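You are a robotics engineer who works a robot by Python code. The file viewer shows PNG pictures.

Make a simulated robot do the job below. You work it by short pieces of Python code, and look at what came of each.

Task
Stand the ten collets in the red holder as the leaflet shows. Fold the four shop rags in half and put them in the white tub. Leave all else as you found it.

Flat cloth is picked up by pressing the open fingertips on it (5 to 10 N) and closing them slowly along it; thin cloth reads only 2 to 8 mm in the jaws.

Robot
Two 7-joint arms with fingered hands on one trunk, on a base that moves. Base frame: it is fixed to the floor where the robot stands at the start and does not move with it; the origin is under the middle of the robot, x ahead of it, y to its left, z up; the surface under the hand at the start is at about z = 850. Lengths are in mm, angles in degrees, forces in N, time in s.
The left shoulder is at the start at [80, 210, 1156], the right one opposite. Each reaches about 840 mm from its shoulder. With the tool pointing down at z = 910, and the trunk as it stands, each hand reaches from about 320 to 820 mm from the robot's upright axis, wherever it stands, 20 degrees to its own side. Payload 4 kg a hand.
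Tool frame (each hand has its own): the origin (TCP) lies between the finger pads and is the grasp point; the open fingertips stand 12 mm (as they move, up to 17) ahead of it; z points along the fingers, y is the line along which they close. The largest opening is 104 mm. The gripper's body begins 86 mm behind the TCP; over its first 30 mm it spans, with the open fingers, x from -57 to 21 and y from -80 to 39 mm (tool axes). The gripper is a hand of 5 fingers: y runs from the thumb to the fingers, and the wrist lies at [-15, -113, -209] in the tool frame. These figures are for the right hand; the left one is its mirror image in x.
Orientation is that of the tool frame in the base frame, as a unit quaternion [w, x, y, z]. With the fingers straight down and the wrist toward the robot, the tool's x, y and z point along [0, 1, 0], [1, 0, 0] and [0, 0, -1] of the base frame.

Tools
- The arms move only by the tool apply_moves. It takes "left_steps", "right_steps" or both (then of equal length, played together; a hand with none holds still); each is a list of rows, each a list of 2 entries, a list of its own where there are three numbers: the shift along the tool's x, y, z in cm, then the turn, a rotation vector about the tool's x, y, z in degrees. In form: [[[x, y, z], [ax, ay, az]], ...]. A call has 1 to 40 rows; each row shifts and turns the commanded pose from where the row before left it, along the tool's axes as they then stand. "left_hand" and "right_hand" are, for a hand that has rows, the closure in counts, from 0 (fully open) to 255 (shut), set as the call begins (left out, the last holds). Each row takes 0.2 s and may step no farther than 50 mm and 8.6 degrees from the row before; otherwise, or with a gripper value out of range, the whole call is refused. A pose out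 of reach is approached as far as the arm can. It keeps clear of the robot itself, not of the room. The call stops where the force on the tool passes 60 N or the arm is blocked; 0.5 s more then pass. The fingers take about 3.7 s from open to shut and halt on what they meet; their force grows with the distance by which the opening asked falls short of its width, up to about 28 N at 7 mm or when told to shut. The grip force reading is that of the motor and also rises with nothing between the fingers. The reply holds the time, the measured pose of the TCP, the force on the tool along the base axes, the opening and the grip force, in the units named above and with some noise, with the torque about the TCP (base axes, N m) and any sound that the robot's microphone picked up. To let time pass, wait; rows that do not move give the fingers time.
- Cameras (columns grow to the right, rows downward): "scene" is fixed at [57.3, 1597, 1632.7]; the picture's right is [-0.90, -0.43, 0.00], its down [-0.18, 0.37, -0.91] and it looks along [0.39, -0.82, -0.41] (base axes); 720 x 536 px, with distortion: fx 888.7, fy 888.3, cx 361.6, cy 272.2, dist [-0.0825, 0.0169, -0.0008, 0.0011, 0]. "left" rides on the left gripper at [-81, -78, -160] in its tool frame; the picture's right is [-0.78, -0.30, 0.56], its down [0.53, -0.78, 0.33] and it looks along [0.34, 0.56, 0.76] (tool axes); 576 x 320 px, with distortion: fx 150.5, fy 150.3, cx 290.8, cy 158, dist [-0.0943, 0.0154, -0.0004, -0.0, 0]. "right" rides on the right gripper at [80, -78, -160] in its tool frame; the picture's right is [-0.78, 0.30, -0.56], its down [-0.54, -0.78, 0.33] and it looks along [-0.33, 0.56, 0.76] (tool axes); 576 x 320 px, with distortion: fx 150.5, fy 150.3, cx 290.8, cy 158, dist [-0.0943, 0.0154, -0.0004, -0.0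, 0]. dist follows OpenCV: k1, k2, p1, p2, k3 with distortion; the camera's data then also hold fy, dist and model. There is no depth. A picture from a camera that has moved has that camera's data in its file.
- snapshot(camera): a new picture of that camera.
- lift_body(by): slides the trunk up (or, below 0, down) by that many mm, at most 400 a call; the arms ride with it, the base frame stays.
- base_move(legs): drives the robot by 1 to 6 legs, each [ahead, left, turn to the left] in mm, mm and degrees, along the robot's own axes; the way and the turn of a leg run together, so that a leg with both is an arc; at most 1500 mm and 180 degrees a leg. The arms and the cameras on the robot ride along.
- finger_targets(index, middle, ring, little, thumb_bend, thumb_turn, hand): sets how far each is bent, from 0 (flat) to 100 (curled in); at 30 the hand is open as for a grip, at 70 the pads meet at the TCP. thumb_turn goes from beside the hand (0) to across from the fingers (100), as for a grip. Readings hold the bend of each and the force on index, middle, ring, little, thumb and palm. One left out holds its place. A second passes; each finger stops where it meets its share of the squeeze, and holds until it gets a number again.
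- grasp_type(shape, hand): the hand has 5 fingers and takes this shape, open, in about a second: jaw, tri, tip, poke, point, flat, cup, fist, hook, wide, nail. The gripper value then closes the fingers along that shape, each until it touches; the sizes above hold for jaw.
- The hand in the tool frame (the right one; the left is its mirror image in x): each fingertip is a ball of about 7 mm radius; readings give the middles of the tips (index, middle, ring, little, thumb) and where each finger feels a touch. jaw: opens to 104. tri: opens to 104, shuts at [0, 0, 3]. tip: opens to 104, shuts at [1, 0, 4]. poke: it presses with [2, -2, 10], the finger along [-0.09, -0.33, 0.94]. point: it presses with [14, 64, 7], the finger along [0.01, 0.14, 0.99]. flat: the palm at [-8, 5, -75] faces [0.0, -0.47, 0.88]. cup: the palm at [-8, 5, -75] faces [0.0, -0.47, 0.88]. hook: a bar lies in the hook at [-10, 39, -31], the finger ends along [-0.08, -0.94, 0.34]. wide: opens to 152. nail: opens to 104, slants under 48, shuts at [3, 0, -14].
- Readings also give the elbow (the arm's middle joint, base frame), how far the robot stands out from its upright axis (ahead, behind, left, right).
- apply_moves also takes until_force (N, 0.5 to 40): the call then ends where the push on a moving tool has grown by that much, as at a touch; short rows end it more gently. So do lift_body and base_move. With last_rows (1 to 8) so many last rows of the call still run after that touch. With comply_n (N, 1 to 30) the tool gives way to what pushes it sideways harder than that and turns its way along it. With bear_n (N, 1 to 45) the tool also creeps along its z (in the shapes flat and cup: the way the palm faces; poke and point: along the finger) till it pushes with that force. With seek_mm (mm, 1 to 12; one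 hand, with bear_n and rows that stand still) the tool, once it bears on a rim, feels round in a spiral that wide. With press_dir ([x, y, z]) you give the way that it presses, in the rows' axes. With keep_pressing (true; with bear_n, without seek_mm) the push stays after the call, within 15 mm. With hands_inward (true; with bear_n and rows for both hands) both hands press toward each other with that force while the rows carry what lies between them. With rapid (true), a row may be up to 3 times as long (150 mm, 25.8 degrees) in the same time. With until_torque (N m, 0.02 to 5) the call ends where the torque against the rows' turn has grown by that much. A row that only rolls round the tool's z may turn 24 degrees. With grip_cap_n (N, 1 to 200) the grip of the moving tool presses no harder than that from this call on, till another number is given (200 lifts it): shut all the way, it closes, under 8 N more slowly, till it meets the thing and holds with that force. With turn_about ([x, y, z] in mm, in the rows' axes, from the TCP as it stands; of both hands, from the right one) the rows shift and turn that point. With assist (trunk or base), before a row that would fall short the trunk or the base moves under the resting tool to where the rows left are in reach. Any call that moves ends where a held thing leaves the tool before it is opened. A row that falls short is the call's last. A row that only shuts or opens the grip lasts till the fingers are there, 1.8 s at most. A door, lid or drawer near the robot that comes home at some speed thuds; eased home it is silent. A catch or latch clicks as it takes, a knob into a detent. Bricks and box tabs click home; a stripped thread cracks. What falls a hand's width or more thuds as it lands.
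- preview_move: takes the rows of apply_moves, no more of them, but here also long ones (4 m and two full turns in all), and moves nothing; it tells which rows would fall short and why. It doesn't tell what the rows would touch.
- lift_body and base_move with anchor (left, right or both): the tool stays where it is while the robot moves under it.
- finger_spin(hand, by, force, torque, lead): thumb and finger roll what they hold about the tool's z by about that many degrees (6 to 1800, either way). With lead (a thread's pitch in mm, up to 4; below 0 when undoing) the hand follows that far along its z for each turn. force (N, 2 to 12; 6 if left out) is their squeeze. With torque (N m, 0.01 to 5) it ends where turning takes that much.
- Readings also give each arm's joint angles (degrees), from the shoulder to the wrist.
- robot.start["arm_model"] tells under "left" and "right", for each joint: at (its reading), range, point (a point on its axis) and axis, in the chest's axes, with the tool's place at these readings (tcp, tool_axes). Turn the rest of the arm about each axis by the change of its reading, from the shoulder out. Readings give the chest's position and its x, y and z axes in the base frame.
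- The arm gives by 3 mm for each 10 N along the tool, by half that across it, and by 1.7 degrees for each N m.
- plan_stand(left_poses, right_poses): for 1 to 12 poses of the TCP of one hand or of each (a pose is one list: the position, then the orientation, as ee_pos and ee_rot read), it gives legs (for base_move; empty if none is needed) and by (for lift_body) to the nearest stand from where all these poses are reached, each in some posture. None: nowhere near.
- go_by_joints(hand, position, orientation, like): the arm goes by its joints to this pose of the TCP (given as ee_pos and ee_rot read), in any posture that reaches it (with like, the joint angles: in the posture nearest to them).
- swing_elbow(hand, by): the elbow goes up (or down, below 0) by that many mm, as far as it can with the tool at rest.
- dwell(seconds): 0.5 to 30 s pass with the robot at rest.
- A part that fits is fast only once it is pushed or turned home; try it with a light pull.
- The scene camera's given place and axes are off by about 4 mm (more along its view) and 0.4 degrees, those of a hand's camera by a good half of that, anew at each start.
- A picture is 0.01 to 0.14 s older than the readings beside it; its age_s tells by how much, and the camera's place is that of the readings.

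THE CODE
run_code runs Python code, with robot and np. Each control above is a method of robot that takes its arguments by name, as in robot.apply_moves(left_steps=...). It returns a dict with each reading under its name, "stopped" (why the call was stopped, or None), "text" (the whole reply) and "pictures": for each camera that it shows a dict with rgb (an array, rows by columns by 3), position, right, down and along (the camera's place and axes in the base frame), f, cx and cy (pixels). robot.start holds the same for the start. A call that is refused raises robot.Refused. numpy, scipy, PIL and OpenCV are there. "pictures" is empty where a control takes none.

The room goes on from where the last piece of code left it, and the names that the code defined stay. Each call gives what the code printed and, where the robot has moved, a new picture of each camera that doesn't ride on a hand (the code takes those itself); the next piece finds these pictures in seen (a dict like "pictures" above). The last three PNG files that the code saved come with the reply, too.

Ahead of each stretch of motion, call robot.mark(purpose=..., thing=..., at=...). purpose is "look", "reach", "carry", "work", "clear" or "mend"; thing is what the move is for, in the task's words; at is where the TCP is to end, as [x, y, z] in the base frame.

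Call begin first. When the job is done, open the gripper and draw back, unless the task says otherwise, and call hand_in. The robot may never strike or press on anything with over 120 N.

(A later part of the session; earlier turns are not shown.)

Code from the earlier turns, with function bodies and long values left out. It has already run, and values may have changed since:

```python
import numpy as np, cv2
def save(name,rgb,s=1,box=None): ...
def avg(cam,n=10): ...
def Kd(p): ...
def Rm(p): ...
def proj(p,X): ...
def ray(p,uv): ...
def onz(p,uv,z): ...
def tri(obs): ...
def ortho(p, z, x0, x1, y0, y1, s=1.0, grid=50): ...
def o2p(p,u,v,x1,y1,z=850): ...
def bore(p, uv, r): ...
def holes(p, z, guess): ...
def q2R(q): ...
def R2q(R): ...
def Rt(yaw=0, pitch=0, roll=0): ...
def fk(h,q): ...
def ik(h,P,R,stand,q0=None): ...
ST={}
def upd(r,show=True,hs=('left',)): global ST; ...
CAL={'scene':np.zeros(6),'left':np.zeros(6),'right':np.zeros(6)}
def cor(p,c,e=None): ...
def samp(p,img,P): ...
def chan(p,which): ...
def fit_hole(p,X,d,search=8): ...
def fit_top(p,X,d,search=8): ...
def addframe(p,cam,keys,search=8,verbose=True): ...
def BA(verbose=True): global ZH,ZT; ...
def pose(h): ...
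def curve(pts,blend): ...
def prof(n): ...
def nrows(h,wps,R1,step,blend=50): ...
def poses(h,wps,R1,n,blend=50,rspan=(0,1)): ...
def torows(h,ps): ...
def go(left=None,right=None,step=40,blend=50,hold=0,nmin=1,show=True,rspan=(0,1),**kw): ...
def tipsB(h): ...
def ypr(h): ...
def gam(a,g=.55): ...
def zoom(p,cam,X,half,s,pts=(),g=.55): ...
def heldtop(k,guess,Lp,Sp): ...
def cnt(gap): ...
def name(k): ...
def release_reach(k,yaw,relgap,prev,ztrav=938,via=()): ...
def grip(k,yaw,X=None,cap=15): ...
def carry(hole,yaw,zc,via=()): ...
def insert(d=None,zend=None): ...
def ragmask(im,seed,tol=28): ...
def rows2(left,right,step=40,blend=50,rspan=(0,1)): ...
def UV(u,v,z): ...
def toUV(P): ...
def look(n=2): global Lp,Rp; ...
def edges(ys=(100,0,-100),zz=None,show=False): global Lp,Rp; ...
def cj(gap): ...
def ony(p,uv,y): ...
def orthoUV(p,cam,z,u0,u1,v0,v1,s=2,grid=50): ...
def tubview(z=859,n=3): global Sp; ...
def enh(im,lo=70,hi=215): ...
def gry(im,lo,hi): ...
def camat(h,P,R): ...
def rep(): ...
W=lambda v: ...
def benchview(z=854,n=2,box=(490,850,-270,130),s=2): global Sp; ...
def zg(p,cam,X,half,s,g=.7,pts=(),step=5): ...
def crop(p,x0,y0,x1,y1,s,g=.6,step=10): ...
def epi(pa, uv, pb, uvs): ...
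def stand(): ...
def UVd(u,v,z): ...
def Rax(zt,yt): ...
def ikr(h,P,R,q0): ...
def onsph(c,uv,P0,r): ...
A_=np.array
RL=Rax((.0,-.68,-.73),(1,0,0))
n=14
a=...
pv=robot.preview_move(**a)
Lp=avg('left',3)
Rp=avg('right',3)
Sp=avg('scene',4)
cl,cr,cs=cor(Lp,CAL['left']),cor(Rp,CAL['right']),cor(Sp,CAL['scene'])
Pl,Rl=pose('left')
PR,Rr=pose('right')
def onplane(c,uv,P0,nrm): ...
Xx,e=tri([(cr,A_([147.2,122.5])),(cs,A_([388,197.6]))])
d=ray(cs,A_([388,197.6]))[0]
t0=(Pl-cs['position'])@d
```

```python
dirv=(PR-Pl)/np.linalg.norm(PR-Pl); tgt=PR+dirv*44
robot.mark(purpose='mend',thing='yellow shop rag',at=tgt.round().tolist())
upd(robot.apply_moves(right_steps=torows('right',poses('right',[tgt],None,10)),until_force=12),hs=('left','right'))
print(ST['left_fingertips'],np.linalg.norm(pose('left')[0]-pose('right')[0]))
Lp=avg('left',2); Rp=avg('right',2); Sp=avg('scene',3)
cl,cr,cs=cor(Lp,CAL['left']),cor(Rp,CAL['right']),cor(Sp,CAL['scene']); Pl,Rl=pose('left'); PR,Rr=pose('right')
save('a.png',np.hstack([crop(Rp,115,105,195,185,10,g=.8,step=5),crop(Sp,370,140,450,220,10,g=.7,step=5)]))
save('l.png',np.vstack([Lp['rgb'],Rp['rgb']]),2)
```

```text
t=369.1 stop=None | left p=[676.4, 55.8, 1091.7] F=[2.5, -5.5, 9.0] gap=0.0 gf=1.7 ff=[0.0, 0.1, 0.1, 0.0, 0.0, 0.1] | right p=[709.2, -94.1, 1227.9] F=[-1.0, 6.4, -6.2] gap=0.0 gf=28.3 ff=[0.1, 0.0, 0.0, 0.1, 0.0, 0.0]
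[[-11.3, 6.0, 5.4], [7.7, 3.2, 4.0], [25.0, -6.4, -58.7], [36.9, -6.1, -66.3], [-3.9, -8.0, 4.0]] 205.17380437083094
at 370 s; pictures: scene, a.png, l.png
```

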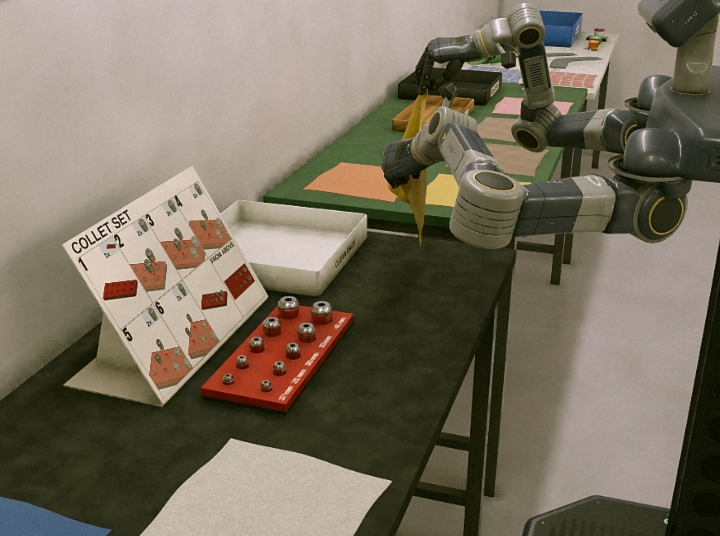

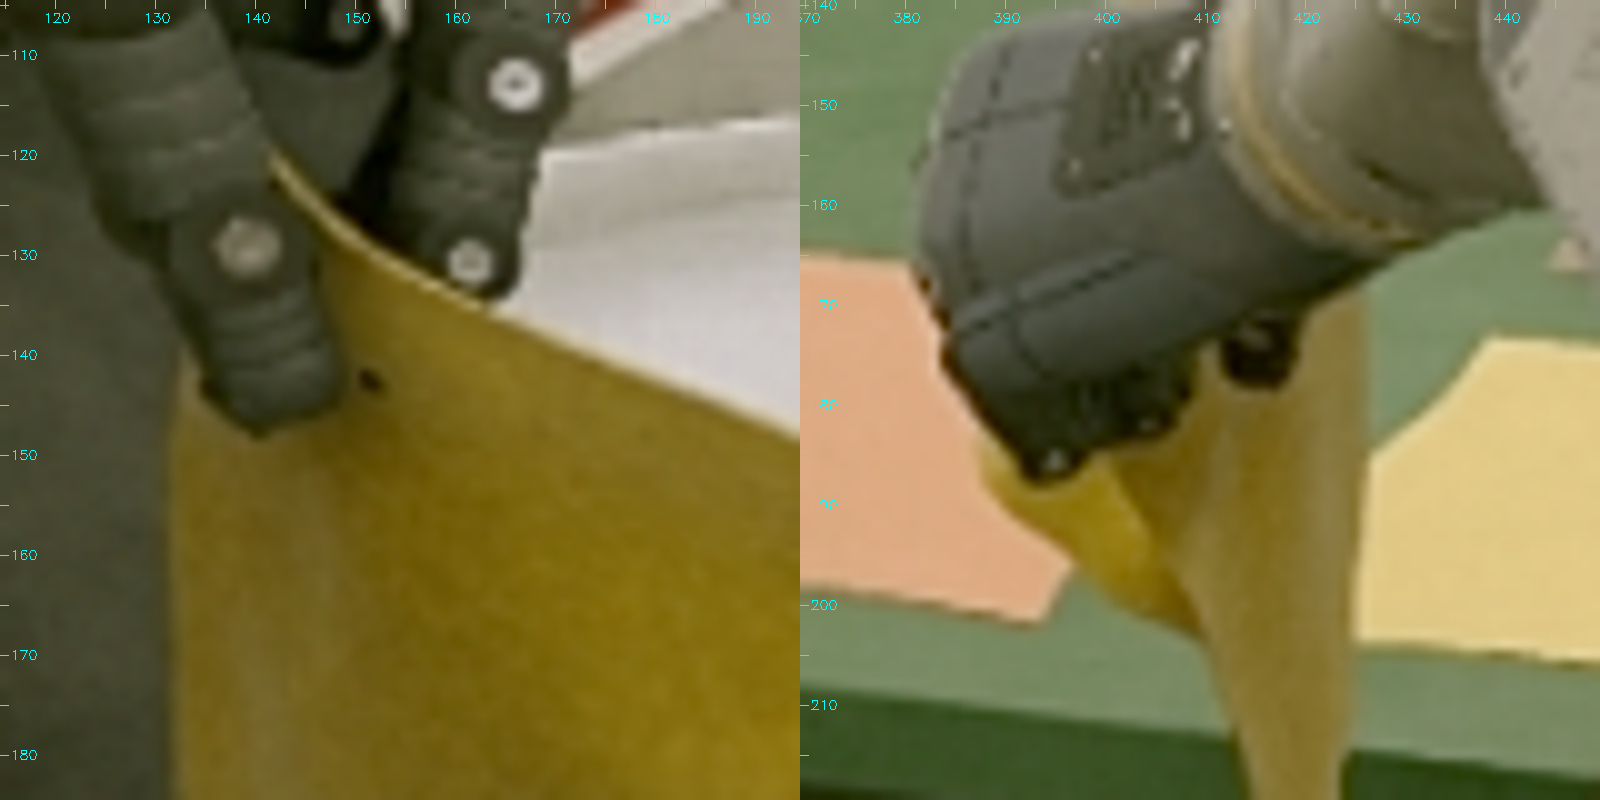

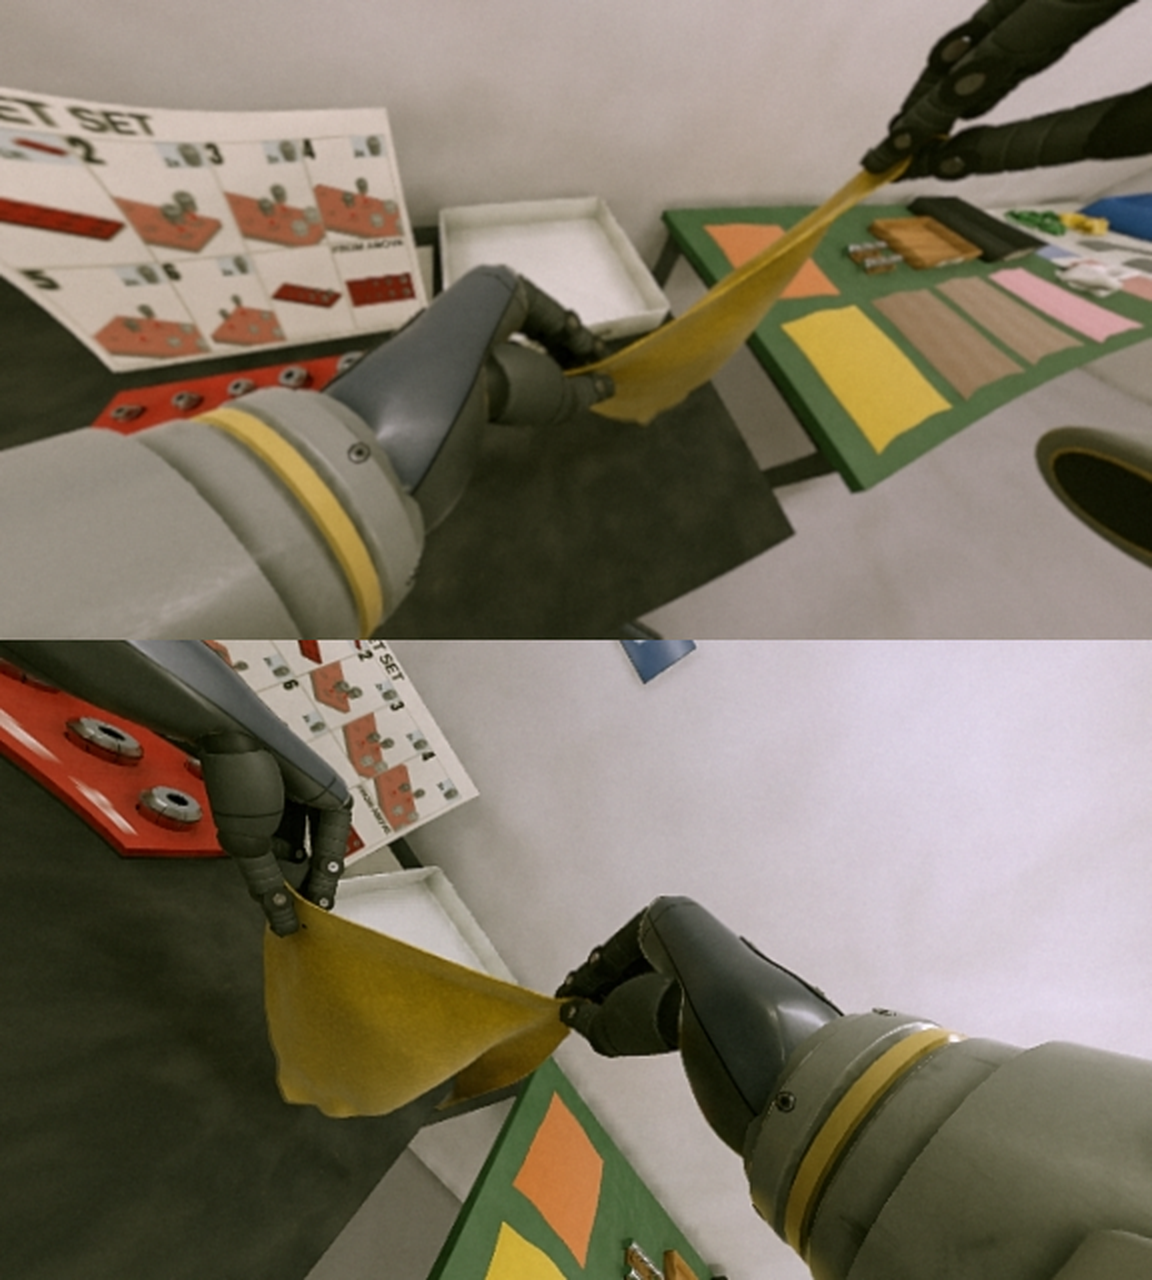

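```python
robot.mark(purpose='carry',thing='yellow shop rag',at=UV(720,20,1178).round().tolist())
upd(robot.apply_moves(left_steps=[[[-0.3,0,0],[0,0,0]]],left_hand=255,grip_cap_n=10),hs=('left','right'))
# swing about the middle of the edge at constant span
pl,pr=toUV(pose('left')[0]),toUV(pose('right')[0]); c0=(pl+pr)/2; d0=(pl-pr); a0=np.arctan2(-d0[2],d0[1]); c1=A_([720,-80,1178.])
Lw,Rw=[],[]
for t in(.25,.5,.75,1):
    c=c0+(c1-c0)*t; an=a0*(1-t); dv=A_([d0[0]*(1-t),0,0])+199*A_([0,np.cos(an),-np.sin(an)])
    Lw.append(UV(*(c+dv/2))); Rw.append(UV(*(c-dv/2)))
a=rows2((Lw,Rt(7-5,25,0)),(Rw,Rt(7+5,25,0)),step=16,blend=30)
pv=robot.preview_move(**a); print(pv['text'][:40])
if 'every row' in pv['text']:
    upd(robot.apply_moves(**a),hs=('left','right'))
print(toUV(ST['left_elbow']).round(),toUV(ST['right_elbow']).round())
look(1); Sp=avg('scene',2)
save('b.png',zoom(Sp,'scene',UV(720,-80,1040),130,4,[],.8))
```

```text
t=371.1 stop=None | left p=[676.7, 54.3, 1093.3] F=[1.7, -4.0, 7.1] gap=0.0 gf=9.9 ff=[0.0, 0.1, 0.0, 0.0, 0.0, 0.0] | right p=[709.4, -94.8, 1228.2] F=[-1.1, 5.8, -5.6] gap=0.0 gf=27.9 ff=[0.0, 0.0, 0.1, 0.0, 0.1, 0.1]
every row is in reach
left fingertips at
t=373.9 stop=None | left p=[712.2, 107.3, 1177.0] F=[1.3, -3.6, 2.9] gap=0.0 gf=10.0 ff=[0.1, 0.1, 0.1, 0.1, 0.1, 0.0] | right p=[736.7, -91.1, 1181.5] F=[-0.8, 4.8, 1.0] gap=0.0 gf=28.0 ff=[0.0, 0.0, 0.0, 0.1, 0.0, 0.0]
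[ 484.  339. 1247.] [ 474. -366. 1072.]
at 376 s; pictures: scene, l.png, b.png
```

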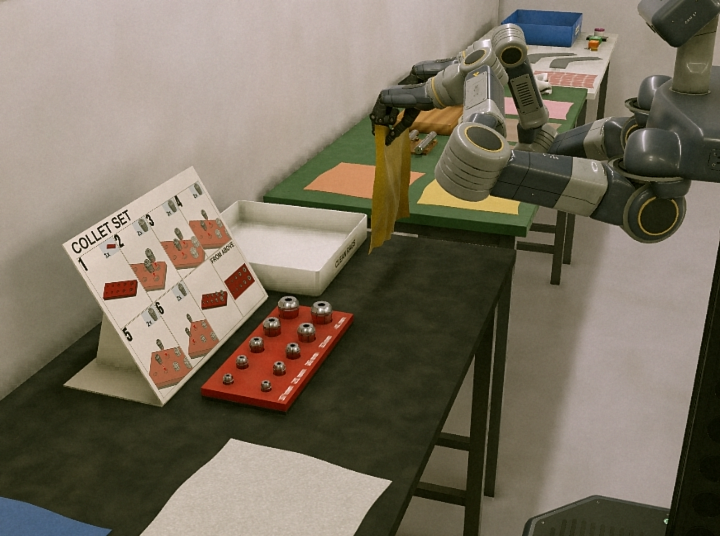

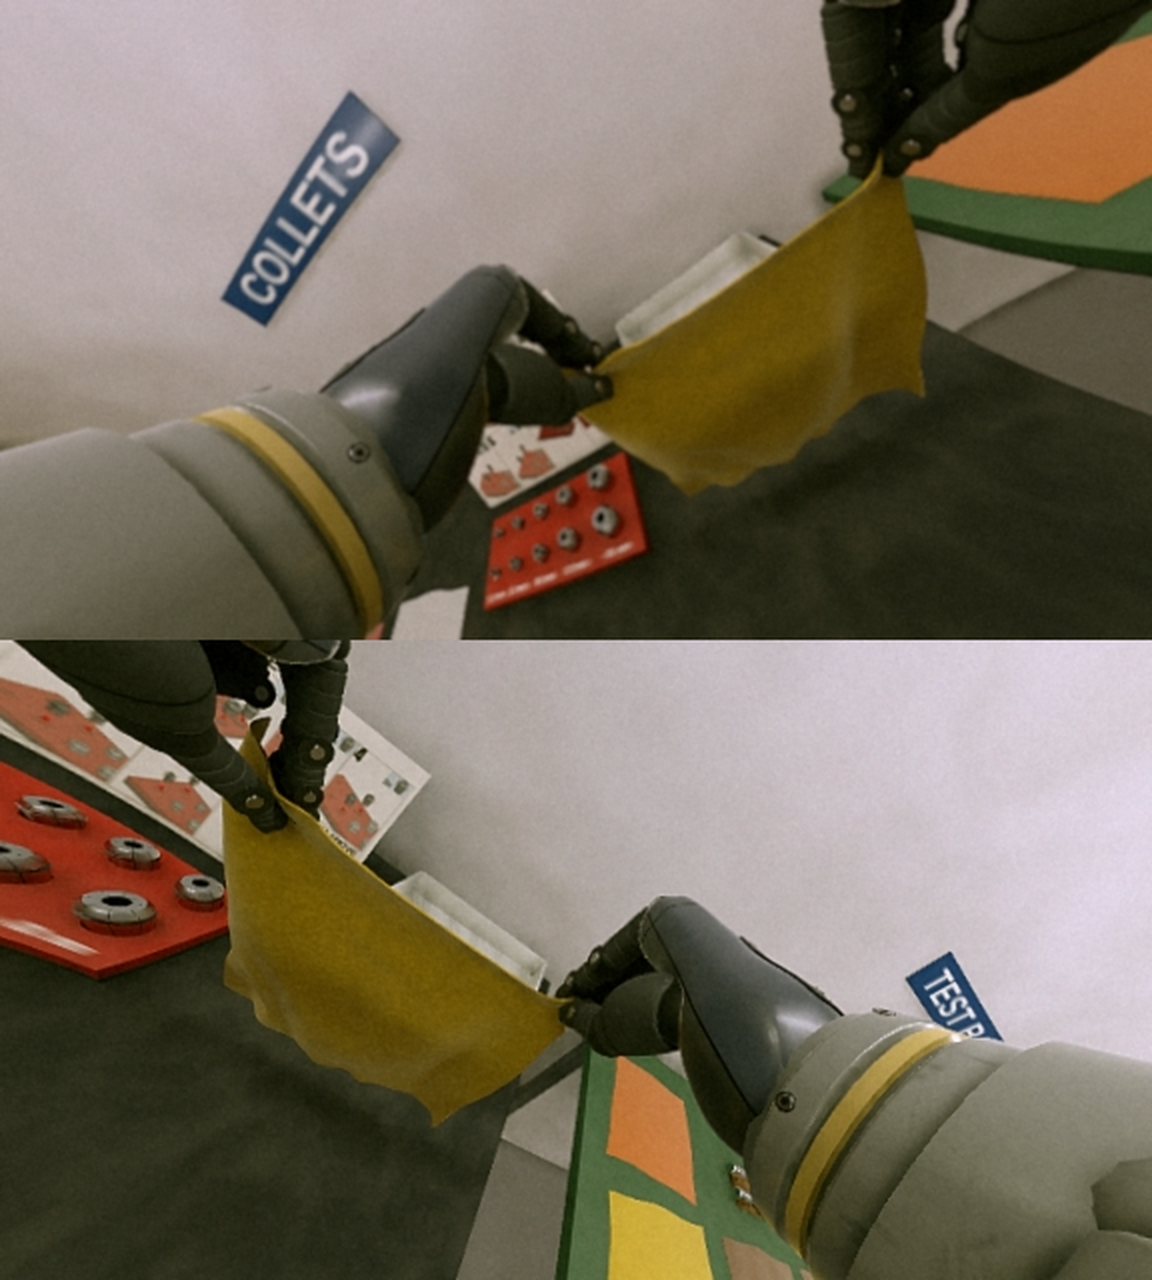

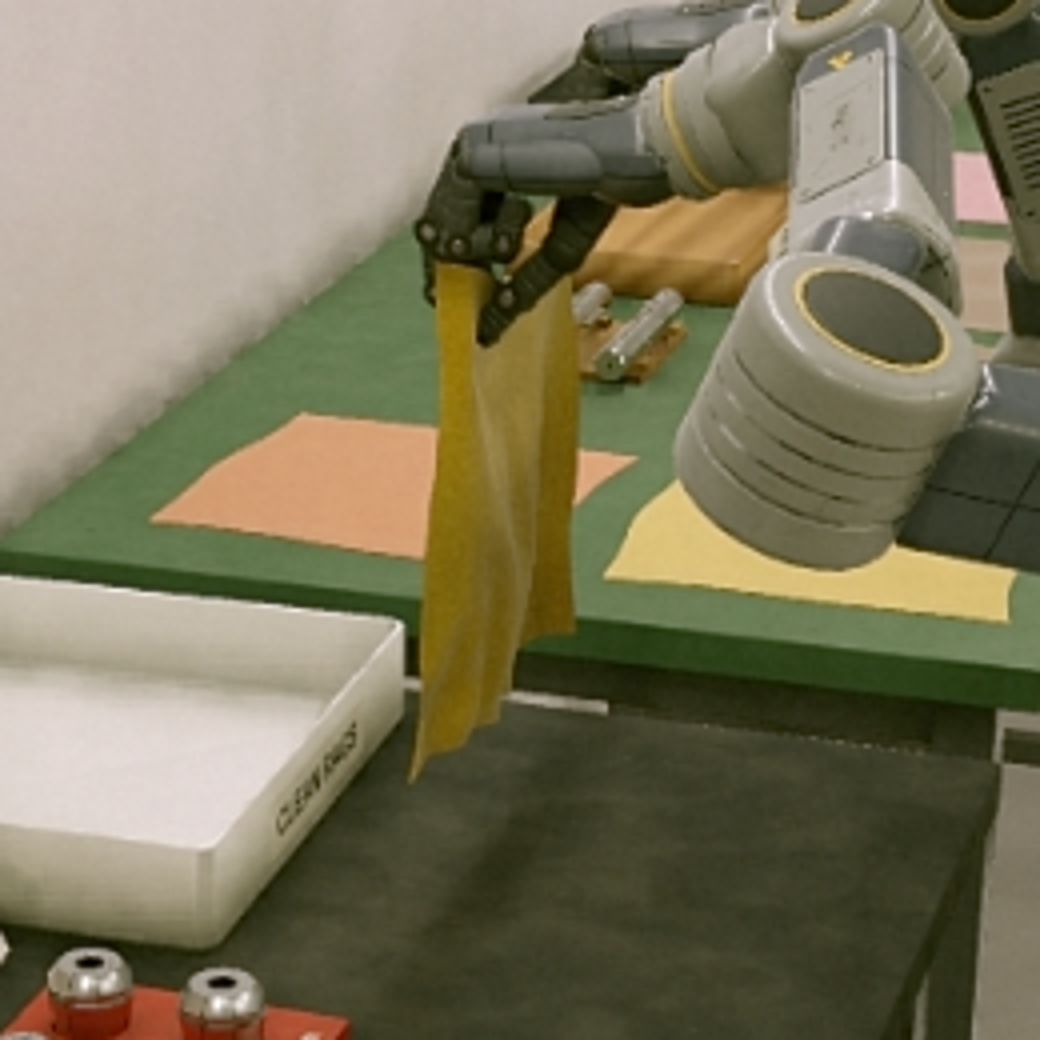

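```python
Lp=avg('left',2); Rp=avg('right',2); Sp=avg('scene',2)
cl,cr,cs=cor(Lp,CAL['left']),cor(Rp,CAL['right']),cor(Sp,CAL['scene']); Pl,Rl=pose('left'); PR,Rr=pose('right')
save('a.png',np.hstack([crop(Lp,275,60,475,260,4,g=.7),crop(Rp,95,25,300,250,4,g=.7)[:800]]))
for nm,o in(('BL',[(cl,A_([344.,247])),(cr,A_([111.5,172])),(cs,A_([365.5+0,255.]))]),('BR',[(cl,A_([461.5,198])),(cr,A_([219.,243.5]))])):
    Xx,e=tri(o[:2]); print(nm,toUV(Xx).round(),e,proj(cs,Xx).round())
c0=proj(cs,UV(720,-80,1040))[0]; print(c0-130, 'scene BL',c0-130+A_([412,783])/4,'BR',c0-130+A_([575,633])/4)
print(toUV(Pl).round(),toUV(PR).round())
```

```text
BL [735.  60. 950.] [array([-0.2, -0.4]), array([-0.5,  0.4])] [[368. 254.]]
BR [ 728. -187.  921.] [array([-1.9, -2.8]), array([-1.9,  2.1])] [[406. 225.]]
[266.52386174  59.00781888] scene BL [369.52386174 254.75781888] BR [410.27386174 217.25781888]
[ 720.   20. 1177.] [ 720. -180. 1182.]
at 382 s; pictures: a.png
```

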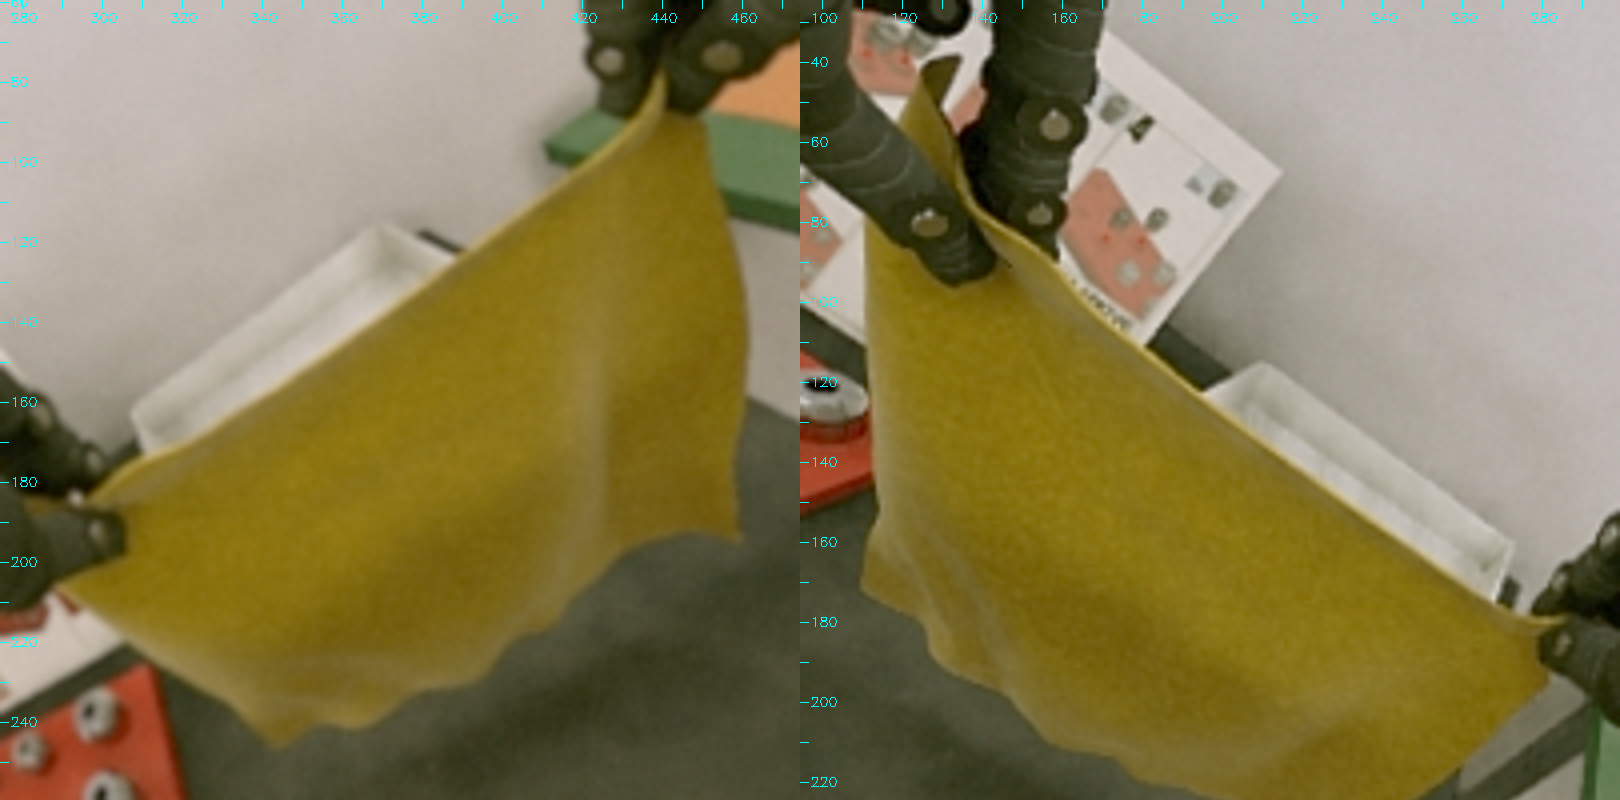

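```python
robot.mark(purpose='carry',thing='yellow shop rag',at=UV(867,20,1177).round().tolist())
upd(robot.base_move(legs=[[147,0,0.5]]),hs=('left','right'))
print(ST['robot x, y, heading'],toUV(A_(ST['robot x, y, heading'][:2]+[0])).round(),toUV(pose('left')[0]).round(),toUV(pose('right')[0]).round(),ST['chest position'])
Lp=avg('left',1); Rp=avg('right',1); Sp=avg('scene',2)
save('l.png',np.vstack([Lp['rgb'],Rp['rgb']]),2)
RLt,RRt=Rt(7-3,28,0),Rt(7+3,28,0)
path=[(905,1112),(1050,1065),(1128,995)]
Lw=[UV(u,10,z-19) for u,z in path]; Rw=[UV(u,-185,z) for u,z in path]
a=rows2((Lw,RLt),(Rw,RRt),step=20,blend=40)
print(robot.preview_move(**a)['text'][:400])
for h,w,R_ in(('left',Lw,RLt),('right',Rw,RRt)):
    print(h,ikr(h,w[-1],R_,ST[h+'_joint angles']),ikr(h,UV(1020,toUV(w[-1])[1],878),R_,ST[h+'_joint angles']))
```

```text
t=383.9 stop=None | left p=[857.0, 129.8, 1176.3] F=[-1.1, -2.5, 5.1] gap=0.0 gf=10.5 ff=[0.1, 0.1, 0.0, 0.1, 0.0, 0.0] | right p=[883.2, -68.5, 1180.0] F=[-0.8, 5.4, -0.1] gap=0.0 gf=27.9 ff=[0.0, 0.1, 0.0, 0.0, 0.0, 0.0]
[296.1, 26.8, 6.8] [297.  -9.   0.] [ 866.   24. 1176.] [ 868. -176. 1180.] [298.2, 25.7, 1161.5]
every row is in reach
left fingertips at the last pose, as now bent (base frame): [[1125.0, 139.0, 976.0], [1119.0, 156.0, 975.0], [1081.0, 171.0, 1032.0], [1078.0, 182.0, 1037.0], [1112.0, 144.0, 970.0]]
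right fingertips at the last pose, as now bent (base frame): [[1148.0, -38.0, 995.0], [1144.0, -56.0, 992.0], [1146.0, -73.0, 996.0], [1145.0, -89.0, 1008.0], [1140.0, -46.0, 994.0]]
left ([-4.0, 83.0, -86.0, 24.0, 37.0, -32.0, 53.0], np.float64(0.0), [676.0, 194.0, 1127.0]) ([12.0, 72.0, -95.0, 61.0, 9.0, -47.0, 84.0], np.float64(0.0), [653.0, 276.0, 1072.0])
right ([11.0, 72.0, -42.0, 37.0, 25.0, -37.0, 17.0], np.float64(0.0), [649.0, -289.0, 1055.0]) ([24.0, 44.0, -47.0, 69.0, 7.0, -39.0, 27.0], np.float64(0.0), [552.0, -319.0, 937.0])
at 387 s; pictures: scene, l.png
```

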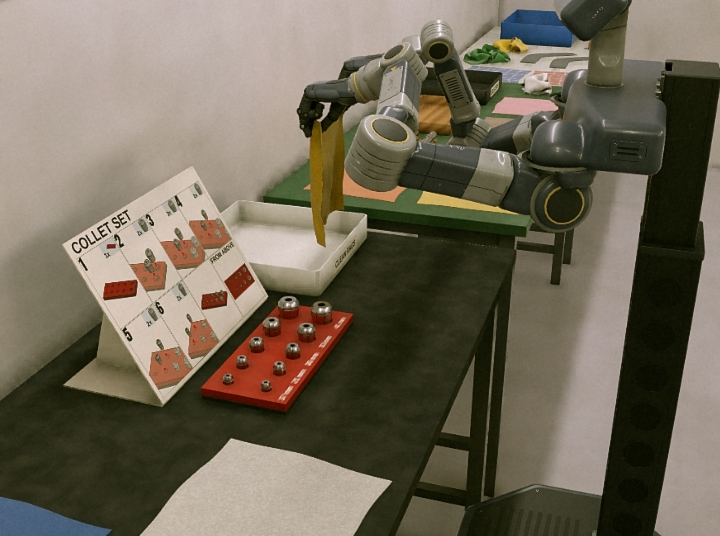

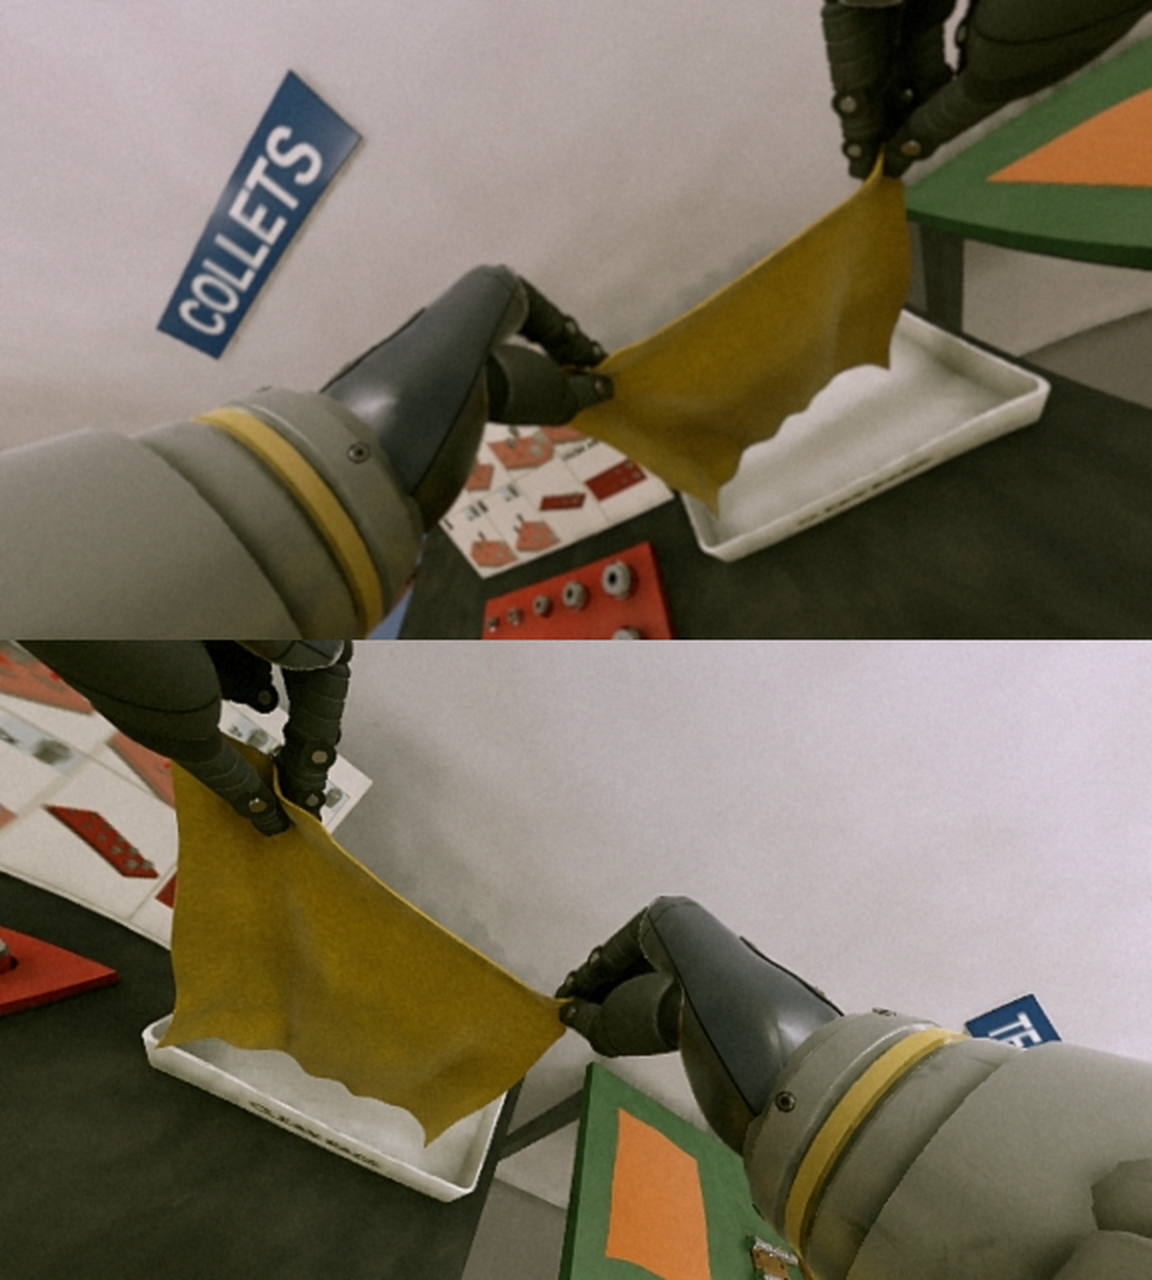

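```python
robot.mark(purpose='work',thing='yellow shop rag',at=UV(1085,8,1020).round().tolist())
path=[(905,1115),(1045,1068),(1085,1040)]
Lw=[UV(u,8,z-19) for u,z in path]; Rw=[UV(u,-187,z) for u,z in path]
a=rows2((Lw,RLt),(Rw,RRt),step=16,blend=40)
upd(robot.apply_moves(**a),hs=('left','right'))
print(toUV(ST['left_elbow']).round(),toUV(ST['right_elbow']).round())
tubview(858,1)
```

```text
t=391.2 stop=None | left p=[1074.7, 139.5, 1022.0] F=[-1.5, 2.0, 4.1] gap=0.0 gf=9.9 ff=[0.0, 0.0, 0.0, 0.0, 0.1, 0.0] | right p=[1098.4, -53.1, 1041.3] F=[-1.3, 2.2, 0.3] gap=0.0 gf=27.3 ff=[0.0, 0.0, 0.0, 0.0, 0.0, 0.0]
[ 671.  247. 1152.] [ 633. -316. 1041.]
at 391 s; pictures: scene, l.png, a.png, b.png
```

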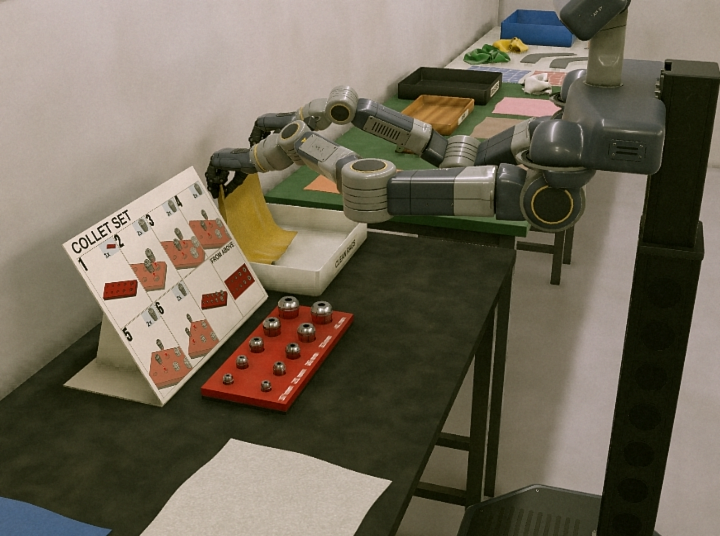

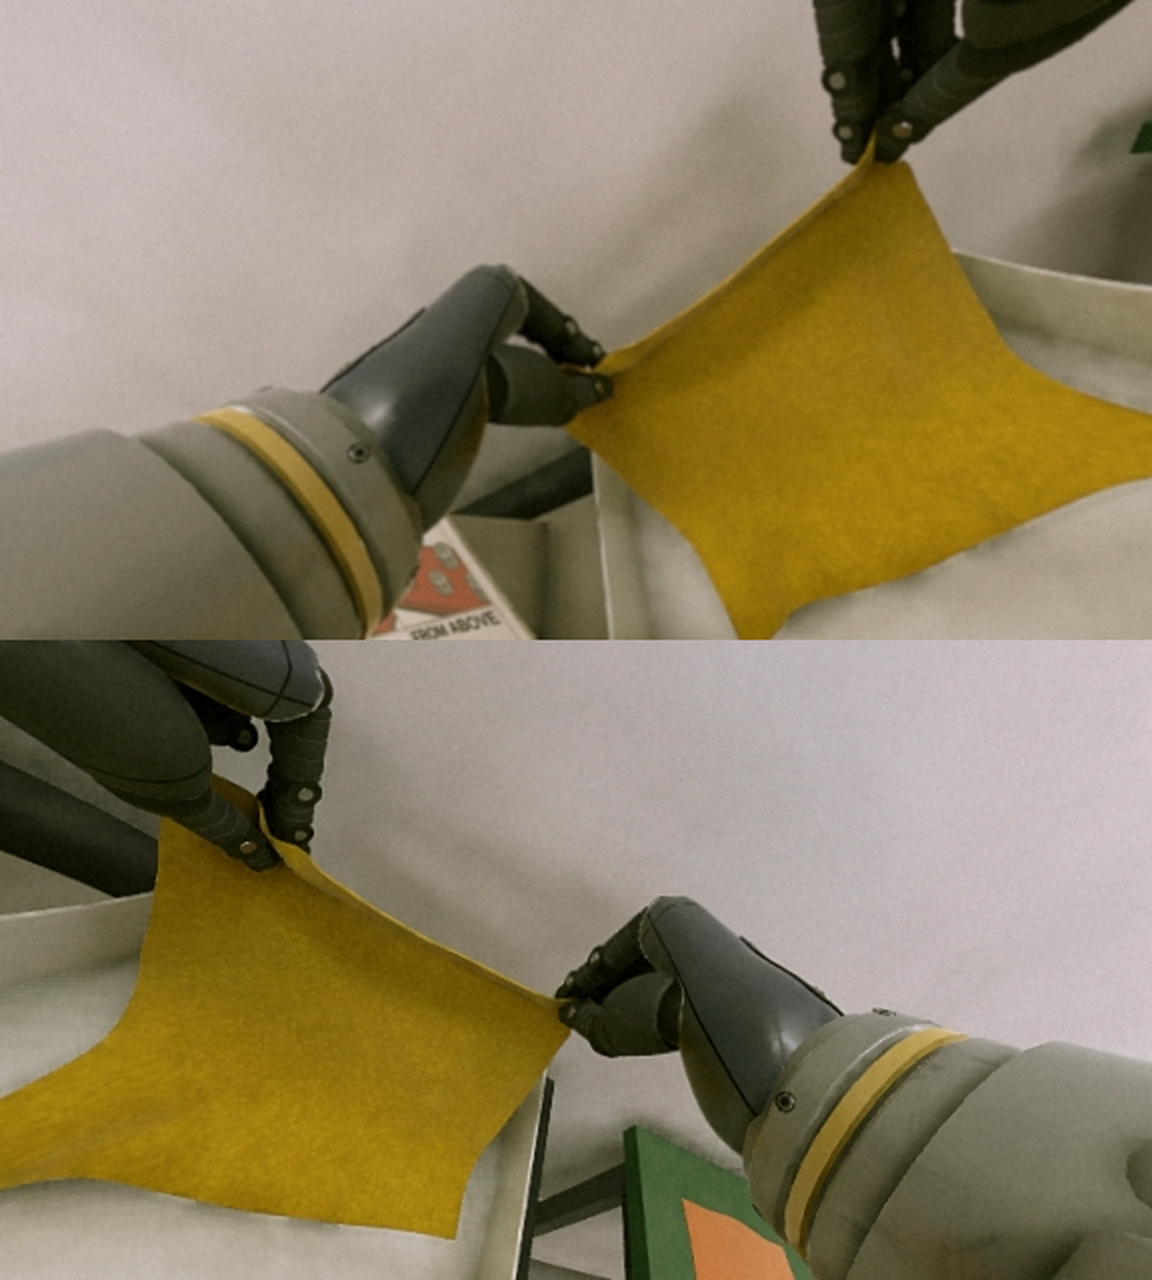

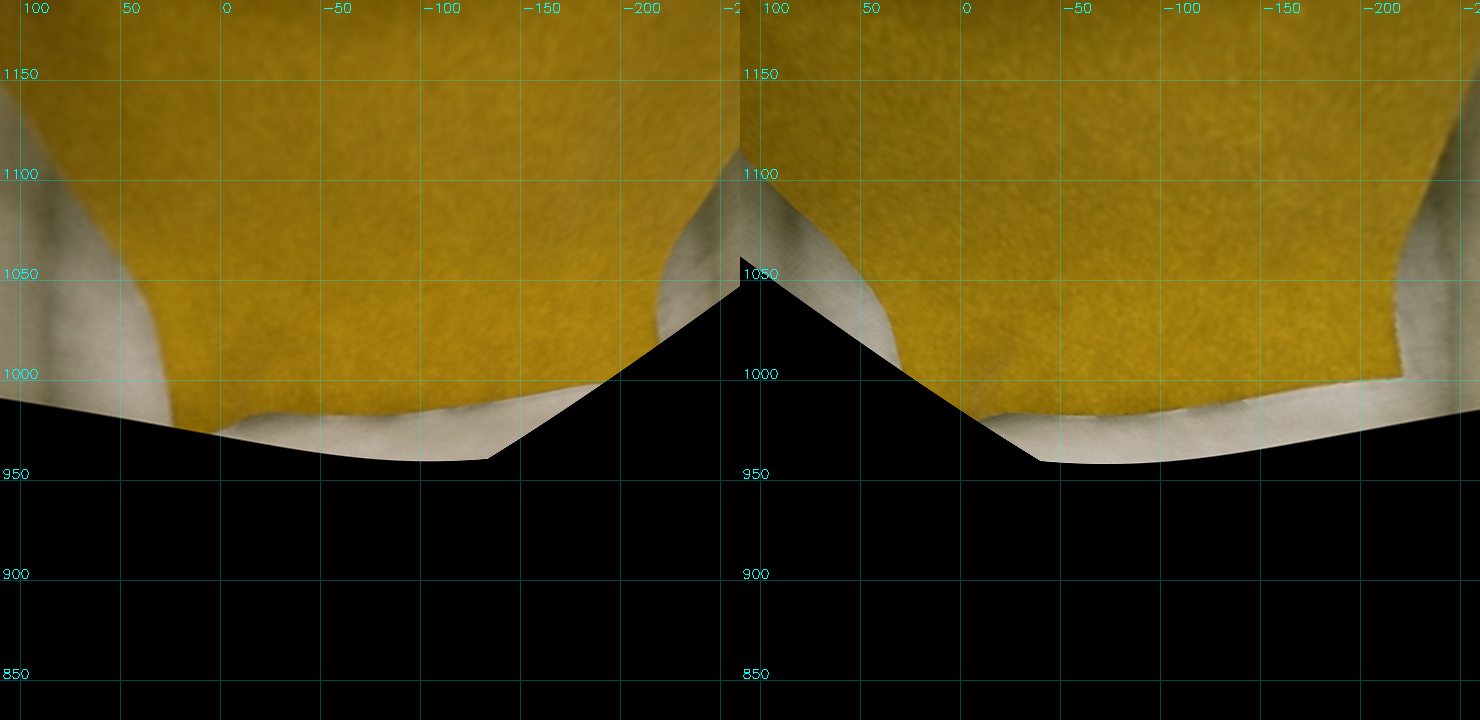

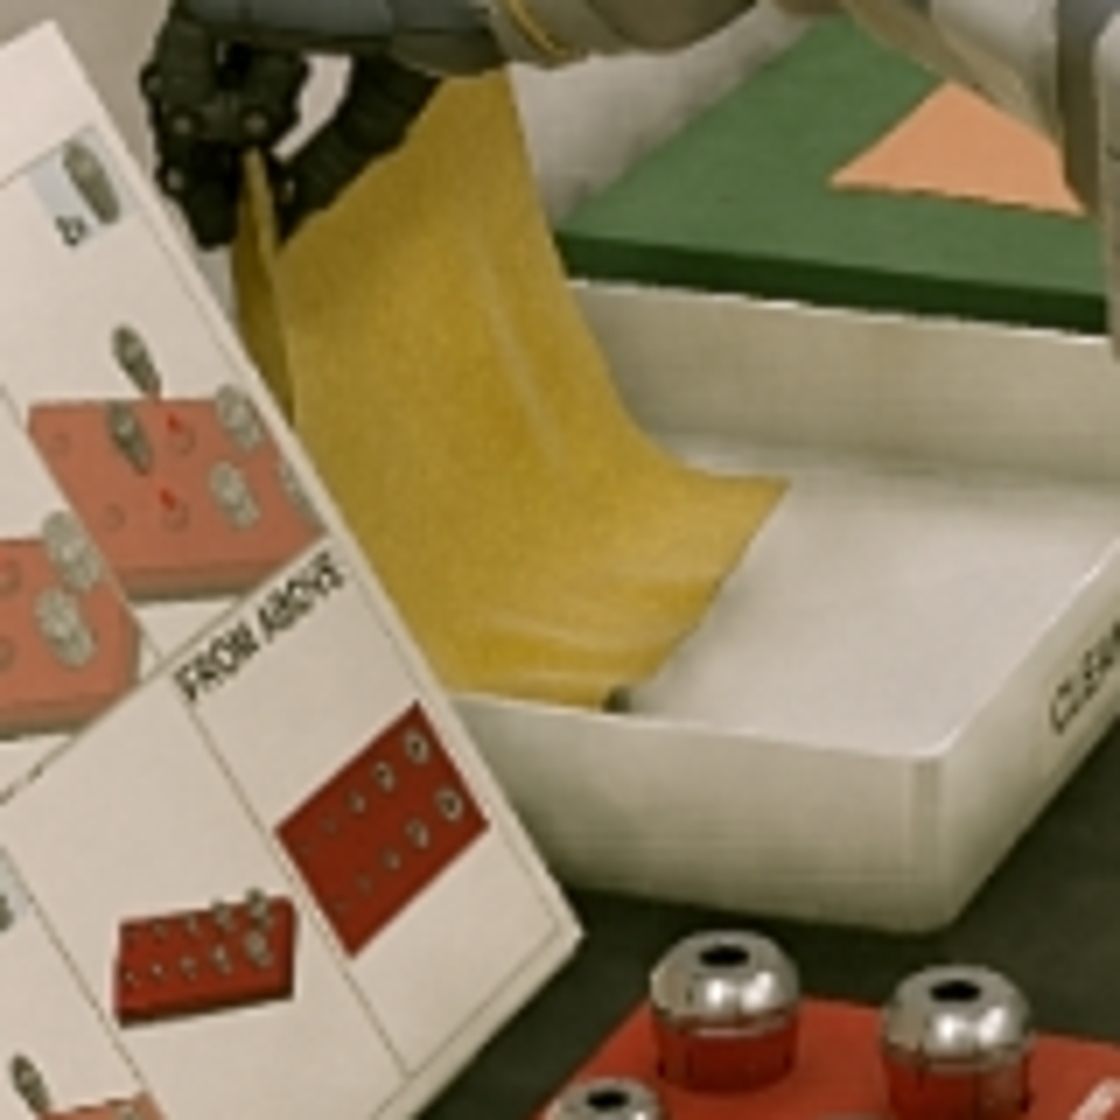

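```python
robot.mark(purpose='work',thing='yellow shop rag',at=UV(1128,8,978).round().tolist())
Lw=[UV(1098,8,1037),UV(1130,7,975)]; Rw=[UV(1090,-186,1037),UV(1128,-188,978)]
a=rows2((Lw,RLt),(Rw,RRt),step=10,blend=12)
upd(robot.apply_moves(**a),hs=('left','right'))
print(toUV(pose('left')[0]).round(),toUV(pose('right')[0]).round())
tubview(858,1)
```

```text
t=394.4 stop=None | left p=[1121.8, 144.9, 976.0] F=[0.4, -1.0, 2.4] gap=0.0 gf=10.3 ff=[0.0, 0.0, 0.1, 0.0, 0.0, 0.0] | right p=[1142.7, -49.6, 977.3] F=[0.4, 1.3, 1.1] gap=0.0 gf=27.5 ff=[0.1, 0.0, 0.0, 0.0, 0.0, 0.0]
[1131.    7.  976.] [1128. -188.  977.]
at 395 s; pictures: scene, l.png, a.png, b.png
```

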